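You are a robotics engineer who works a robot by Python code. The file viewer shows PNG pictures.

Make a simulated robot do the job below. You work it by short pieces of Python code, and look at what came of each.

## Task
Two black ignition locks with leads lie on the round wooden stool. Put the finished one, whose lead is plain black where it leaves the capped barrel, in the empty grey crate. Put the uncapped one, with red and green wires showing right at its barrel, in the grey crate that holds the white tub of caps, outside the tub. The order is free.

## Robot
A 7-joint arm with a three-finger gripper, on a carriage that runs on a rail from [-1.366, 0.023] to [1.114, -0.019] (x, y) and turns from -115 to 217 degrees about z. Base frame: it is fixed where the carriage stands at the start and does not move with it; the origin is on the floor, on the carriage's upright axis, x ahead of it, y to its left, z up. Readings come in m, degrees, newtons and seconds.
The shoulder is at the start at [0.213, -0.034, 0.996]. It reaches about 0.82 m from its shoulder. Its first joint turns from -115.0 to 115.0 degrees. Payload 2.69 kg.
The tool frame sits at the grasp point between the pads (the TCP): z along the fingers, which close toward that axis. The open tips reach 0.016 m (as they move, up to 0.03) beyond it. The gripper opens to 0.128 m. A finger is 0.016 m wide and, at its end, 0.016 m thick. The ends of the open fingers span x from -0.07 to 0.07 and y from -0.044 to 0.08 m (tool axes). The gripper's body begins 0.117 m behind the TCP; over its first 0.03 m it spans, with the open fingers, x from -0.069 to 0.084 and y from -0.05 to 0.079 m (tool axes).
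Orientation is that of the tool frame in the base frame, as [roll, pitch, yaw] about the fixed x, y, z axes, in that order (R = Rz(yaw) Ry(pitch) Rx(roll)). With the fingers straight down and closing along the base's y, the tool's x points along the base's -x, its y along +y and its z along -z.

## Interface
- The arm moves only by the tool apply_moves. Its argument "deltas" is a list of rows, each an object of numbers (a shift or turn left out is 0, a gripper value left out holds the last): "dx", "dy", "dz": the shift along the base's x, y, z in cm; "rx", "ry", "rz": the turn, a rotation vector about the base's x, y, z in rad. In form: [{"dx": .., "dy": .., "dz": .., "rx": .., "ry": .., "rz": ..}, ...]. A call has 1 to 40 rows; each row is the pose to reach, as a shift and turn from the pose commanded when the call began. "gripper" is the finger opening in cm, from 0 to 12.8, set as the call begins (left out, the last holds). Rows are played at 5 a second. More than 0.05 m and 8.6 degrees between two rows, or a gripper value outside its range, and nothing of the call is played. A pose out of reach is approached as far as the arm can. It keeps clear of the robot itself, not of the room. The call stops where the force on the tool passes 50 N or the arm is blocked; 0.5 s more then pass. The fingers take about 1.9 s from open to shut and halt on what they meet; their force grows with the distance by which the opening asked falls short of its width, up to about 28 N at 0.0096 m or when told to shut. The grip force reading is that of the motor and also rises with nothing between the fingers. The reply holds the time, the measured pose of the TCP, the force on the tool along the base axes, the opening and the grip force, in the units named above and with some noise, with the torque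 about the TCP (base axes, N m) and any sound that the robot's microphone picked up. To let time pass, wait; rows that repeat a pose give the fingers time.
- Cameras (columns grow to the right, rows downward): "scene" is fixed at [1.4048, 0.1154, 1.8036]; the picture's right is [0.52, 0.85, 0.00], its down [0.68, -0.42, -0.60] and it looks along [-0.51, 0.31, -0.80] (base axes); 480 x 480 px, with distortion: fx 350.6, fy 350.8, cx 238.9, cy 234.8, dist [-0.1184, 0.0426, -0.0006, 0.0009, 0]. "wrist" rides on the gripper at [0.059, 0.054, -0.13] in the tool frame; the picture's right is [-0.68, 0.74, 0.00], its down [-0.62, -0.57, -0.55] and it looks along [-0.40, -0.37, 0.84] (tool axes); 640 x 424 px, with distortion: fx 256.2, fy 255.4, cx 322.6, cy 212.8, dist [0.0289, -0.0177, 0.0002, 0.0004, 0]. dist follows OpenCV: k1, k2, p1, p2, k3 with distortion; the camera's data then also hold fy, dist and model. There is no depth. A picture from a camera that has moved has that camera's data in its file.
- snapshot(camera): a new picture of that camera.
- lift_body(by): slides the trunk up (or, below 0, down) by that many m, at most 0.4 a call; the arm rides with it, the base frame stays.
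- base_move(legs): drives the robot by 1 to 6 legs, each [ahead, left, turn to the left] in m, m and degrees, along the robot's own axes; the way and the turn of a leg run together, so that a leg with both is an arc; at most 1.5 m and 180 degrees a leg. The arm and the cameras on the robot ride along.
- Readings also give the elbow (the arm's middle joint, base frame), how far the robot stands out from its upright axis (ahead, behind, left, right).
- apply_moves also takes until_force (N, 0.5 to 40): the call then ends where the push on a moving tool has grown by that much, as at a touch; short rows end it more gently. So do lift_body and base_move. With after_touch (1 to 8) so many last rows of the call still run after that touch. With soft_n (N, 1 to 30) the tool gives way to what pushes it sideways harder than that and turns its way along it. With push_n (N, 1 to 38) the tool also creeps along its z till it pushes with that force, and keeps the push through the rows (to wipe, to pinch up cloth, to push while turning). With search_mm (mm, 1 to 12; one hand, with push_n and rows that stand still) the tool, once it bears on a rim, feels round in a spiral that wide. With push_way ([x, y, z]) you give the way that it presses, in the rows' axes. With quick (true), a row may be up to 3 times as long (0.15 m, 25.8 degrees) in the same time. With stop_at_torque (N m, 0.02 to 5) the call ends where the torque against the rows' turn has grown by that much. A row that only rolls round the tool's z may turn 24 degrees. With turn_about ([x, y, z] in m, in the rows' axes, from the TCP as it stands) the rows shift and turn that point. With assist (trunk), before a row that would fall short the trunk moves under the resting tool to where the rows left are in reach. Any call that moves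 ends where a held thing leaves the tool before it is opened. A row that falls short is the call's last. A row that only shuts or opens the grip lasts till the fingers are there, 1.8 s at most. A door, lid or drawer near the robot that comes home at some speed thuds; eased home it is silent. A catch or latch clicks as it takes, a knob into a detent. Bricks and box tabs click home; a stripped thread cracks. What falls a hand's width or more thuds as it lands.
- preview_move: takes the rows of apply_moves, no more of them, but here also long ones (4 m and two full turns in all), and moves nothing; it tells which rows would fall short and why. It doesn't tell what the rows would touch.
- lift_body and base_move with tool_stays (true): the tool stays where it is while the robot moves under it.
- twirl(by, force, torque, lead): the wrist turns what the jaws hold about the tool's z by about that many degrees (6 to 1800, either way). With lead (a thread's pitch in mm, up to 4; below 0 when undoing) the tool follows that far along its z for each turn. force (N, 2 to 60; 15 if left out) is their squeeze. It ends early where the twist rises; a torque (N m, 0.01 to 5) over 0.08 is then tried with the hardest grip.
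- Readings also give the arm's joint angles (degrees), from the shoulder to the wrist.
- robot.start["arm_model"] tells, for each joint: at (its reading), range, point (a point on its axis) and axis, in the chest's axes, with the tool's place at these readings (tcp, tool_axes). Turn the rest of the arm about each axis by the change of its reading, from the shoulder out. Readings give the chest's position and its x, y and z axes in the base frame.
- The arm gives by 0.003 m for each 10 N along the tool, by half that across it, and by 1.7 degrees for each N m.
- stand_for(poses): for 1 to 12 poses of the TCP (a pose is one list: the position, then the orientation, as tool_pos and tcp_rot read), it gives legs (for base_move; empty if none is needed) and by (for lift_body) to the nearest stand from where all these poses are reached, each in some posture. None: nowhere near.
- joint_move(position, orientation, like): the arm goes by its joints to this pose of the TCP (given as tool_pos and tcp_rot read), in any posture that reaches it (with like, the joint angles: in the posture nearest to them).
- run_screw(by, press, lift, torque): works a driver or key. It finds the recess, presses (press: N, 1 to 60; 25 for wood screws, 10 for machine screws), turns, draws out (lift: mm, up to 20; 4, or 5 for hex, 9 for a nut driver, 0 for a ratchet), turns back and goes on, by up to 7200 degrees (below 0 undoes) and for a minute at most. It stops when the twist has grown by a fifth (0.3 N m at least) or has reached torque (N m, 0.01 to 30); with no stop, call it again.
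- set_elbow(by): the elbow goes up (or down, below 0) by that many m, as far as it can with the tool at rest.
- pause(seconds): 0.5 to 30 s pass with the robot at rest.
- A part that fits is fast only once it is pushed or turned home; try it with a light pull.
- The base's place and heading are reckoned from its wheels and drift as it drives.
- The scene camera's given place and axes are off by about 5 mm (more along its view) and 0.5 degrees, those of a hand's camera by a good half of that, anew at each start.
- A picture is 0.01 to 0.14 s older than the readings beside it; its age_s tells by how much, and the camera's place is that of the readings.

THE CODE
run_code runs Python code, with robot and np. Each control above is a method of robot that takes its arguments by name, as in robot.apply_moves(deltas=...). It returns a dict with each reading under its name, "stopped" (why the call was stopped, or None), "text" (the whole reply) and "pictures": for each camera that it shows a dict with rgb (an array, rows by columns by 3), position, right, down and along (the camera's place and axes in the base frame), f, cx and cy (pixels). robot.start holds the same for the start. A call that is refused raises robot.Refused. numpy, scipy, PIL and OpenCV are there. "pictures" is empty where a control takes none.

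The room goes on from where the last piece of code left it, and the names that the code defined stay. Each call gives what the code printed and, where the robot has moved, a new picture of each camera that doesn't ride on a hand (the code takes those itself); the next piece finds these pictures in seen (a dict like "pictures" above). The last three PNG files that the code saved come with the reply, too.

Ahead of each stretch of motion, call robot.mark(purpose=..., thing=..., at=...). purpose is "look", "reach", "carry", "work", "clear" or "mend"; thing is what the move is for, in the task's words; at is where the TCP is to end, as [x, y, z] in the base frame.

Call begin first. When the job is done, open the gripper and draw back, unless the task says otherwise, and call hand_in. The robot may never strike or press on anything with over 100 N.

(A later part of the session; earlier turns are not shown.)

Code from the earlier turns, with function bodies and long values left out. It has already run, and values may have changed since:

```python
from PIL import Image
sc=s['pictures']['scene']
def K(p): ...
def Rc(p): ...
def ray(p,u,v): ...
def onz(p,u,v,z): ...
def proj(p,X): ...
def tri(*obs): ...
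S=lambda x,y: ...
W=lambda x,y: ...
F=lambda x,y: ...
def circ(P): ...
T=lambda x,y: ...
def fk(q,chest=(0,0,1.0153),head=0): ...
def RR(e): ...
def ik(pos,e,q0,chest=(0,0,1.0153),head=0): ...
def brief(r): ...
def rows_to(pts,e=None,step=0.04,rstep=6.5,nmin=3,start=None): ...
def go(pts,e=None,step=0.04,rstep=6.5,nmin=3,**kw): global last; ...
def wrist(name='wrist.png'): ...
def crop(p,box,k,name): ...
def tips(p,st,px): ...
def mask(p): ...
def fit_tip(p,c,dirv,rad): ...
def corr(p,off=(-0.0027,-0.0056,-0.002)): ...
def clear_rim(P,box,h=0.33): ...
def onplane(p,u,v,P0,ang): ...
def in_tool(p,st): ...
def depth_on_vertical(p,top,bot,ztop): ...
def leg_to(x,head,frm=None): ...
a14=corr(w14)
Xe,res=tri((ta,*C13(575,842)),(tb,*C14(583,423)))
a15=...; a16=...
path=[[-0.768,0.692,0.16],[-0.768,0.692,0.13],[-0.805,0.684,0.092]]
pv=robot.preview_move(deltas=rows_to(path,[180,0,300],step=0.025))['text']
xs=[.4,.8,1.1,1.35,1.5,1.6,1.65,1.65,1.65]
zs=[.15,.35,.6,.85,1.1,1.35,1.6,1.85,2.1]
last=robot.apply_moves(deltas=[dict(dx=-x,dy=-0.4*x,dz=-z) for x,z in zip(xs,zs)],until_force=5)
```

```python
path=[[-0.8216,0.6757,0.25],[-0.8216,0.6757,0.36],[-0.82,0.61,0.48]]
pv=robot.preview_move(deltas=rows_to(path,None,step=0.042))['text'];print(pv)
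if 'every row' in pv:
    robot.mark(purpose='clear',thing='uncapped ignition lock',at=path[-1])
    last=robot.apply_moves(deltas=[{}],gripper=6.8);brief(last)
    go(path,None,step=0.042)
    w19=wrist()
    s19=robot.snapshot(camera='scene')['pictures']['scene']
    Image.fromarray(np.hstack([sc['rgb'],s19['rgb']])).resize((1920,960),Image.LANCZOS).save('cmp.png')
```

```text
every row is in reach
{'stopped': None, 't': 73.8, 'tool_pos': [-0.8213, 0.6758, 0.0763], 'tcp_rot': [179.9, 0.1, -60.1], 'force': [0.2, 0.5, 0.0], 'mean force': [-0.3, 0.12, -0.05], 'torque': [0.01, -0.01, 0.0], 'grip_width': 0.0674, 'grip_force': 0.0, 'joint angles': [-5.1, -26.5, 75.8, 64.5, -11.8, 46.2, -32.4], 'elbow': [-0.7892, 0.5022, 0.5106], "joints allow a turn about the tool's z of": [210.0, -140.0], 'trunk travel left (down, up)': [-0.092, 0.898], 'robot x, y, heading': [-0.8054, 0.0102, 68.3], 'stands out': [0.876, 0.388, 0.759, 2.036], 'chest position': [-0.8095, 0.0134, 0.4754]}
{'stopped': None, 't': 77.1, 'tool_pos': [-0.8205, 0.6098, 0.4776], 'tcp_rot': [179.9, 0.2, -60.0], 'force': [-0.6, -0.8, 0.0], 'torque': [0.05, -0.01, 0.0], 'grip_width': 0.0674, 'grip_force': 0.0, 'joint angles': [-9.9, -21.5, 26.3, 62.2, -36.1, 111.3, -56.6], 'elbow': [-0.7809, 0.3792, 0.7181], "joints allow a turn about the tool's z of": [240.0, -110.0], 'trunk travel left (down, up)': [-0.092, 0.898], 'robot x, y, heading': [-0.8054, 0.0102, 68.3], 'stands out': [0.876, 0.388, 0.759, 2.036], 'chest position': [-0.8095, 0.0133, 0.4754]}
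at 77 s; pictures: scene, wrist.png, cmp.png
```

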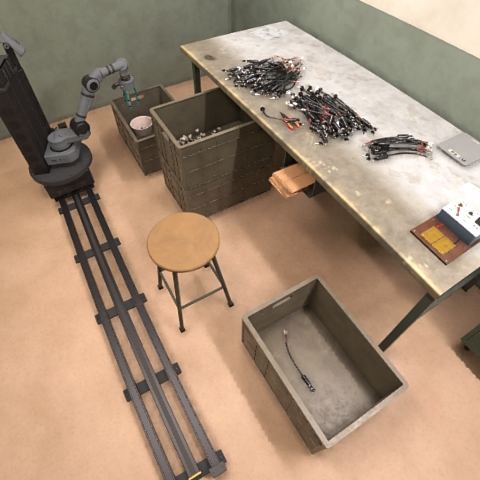

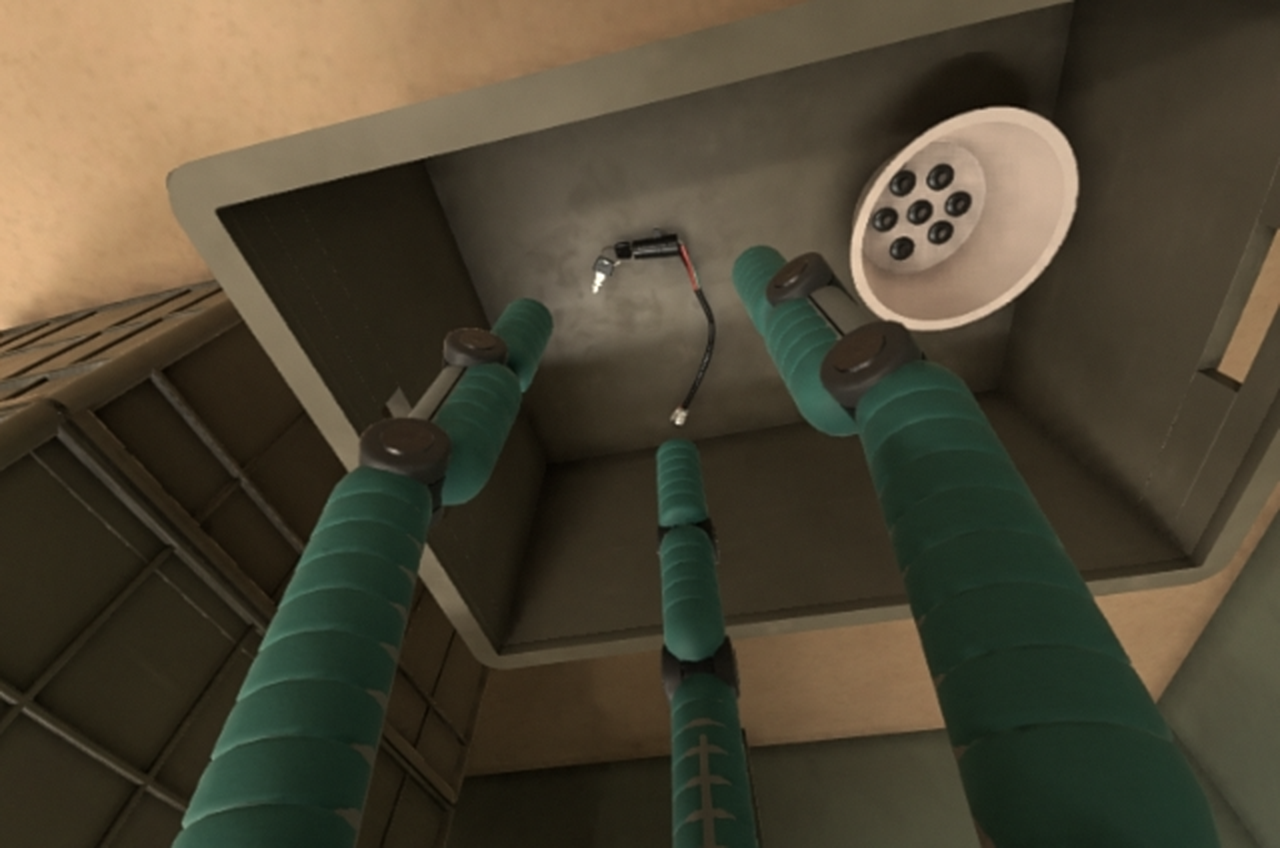

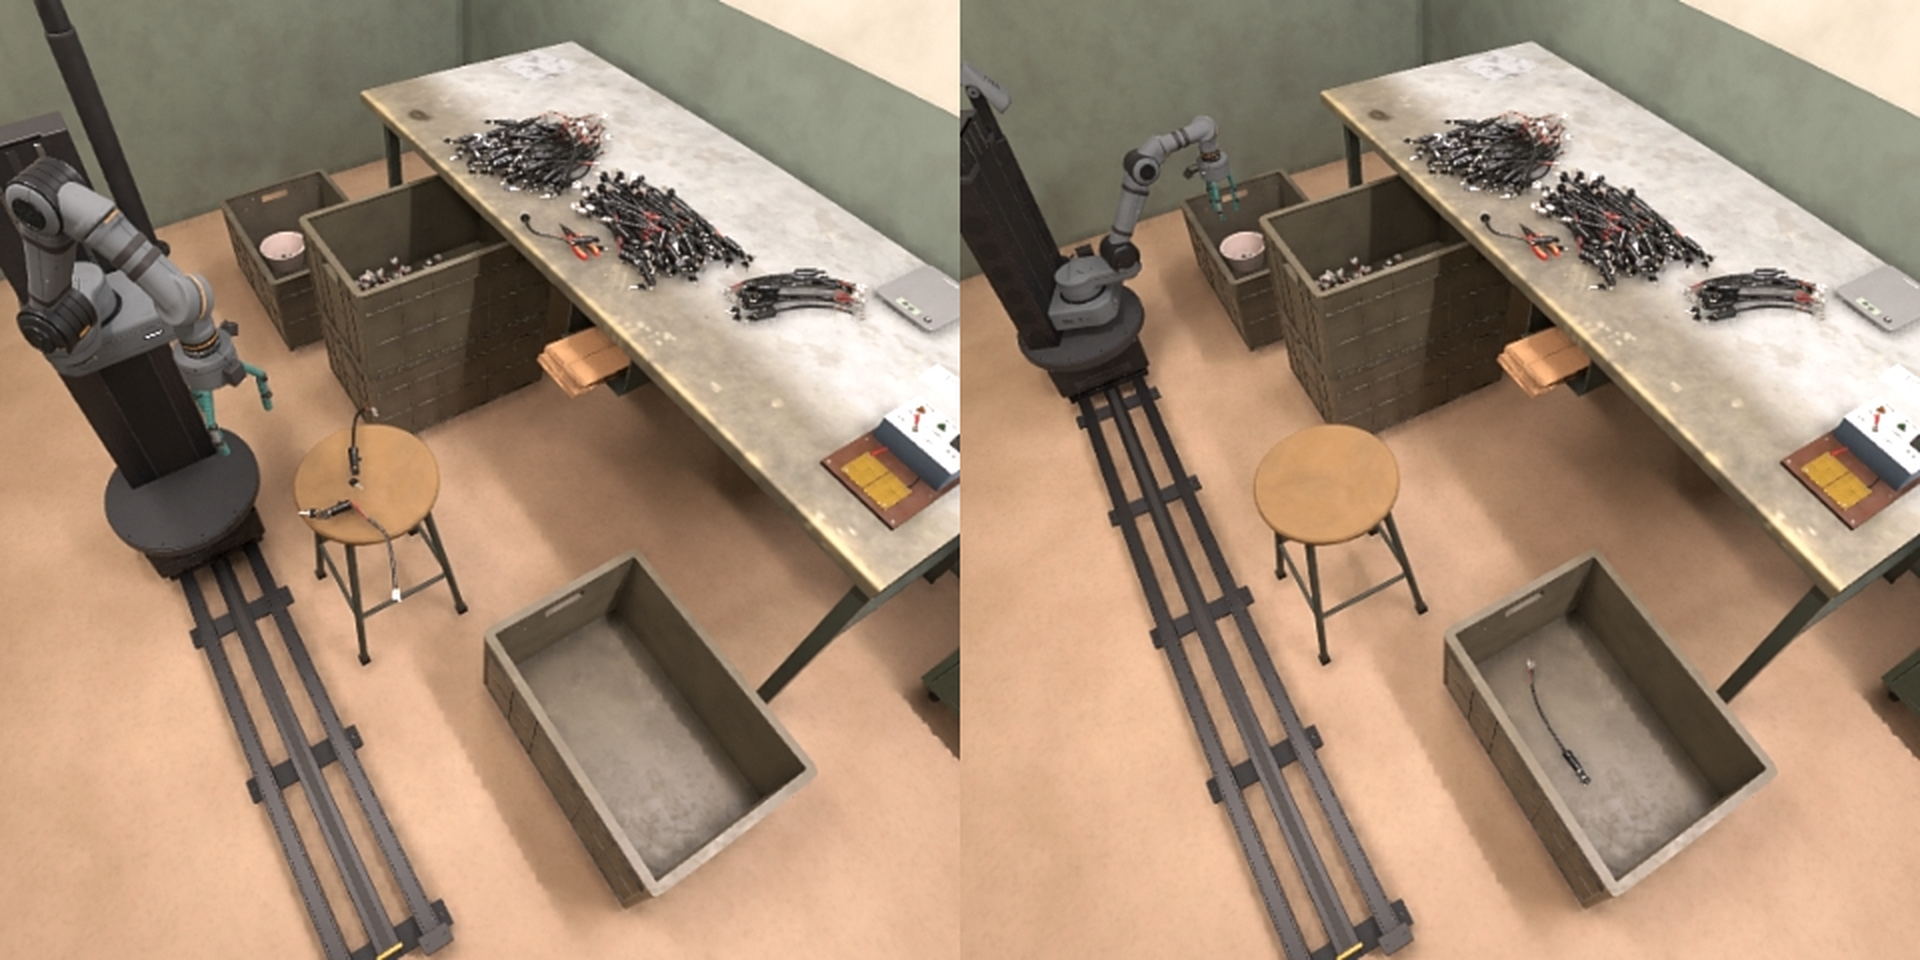

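Request:
hand_in()

```text
Handed in.
```

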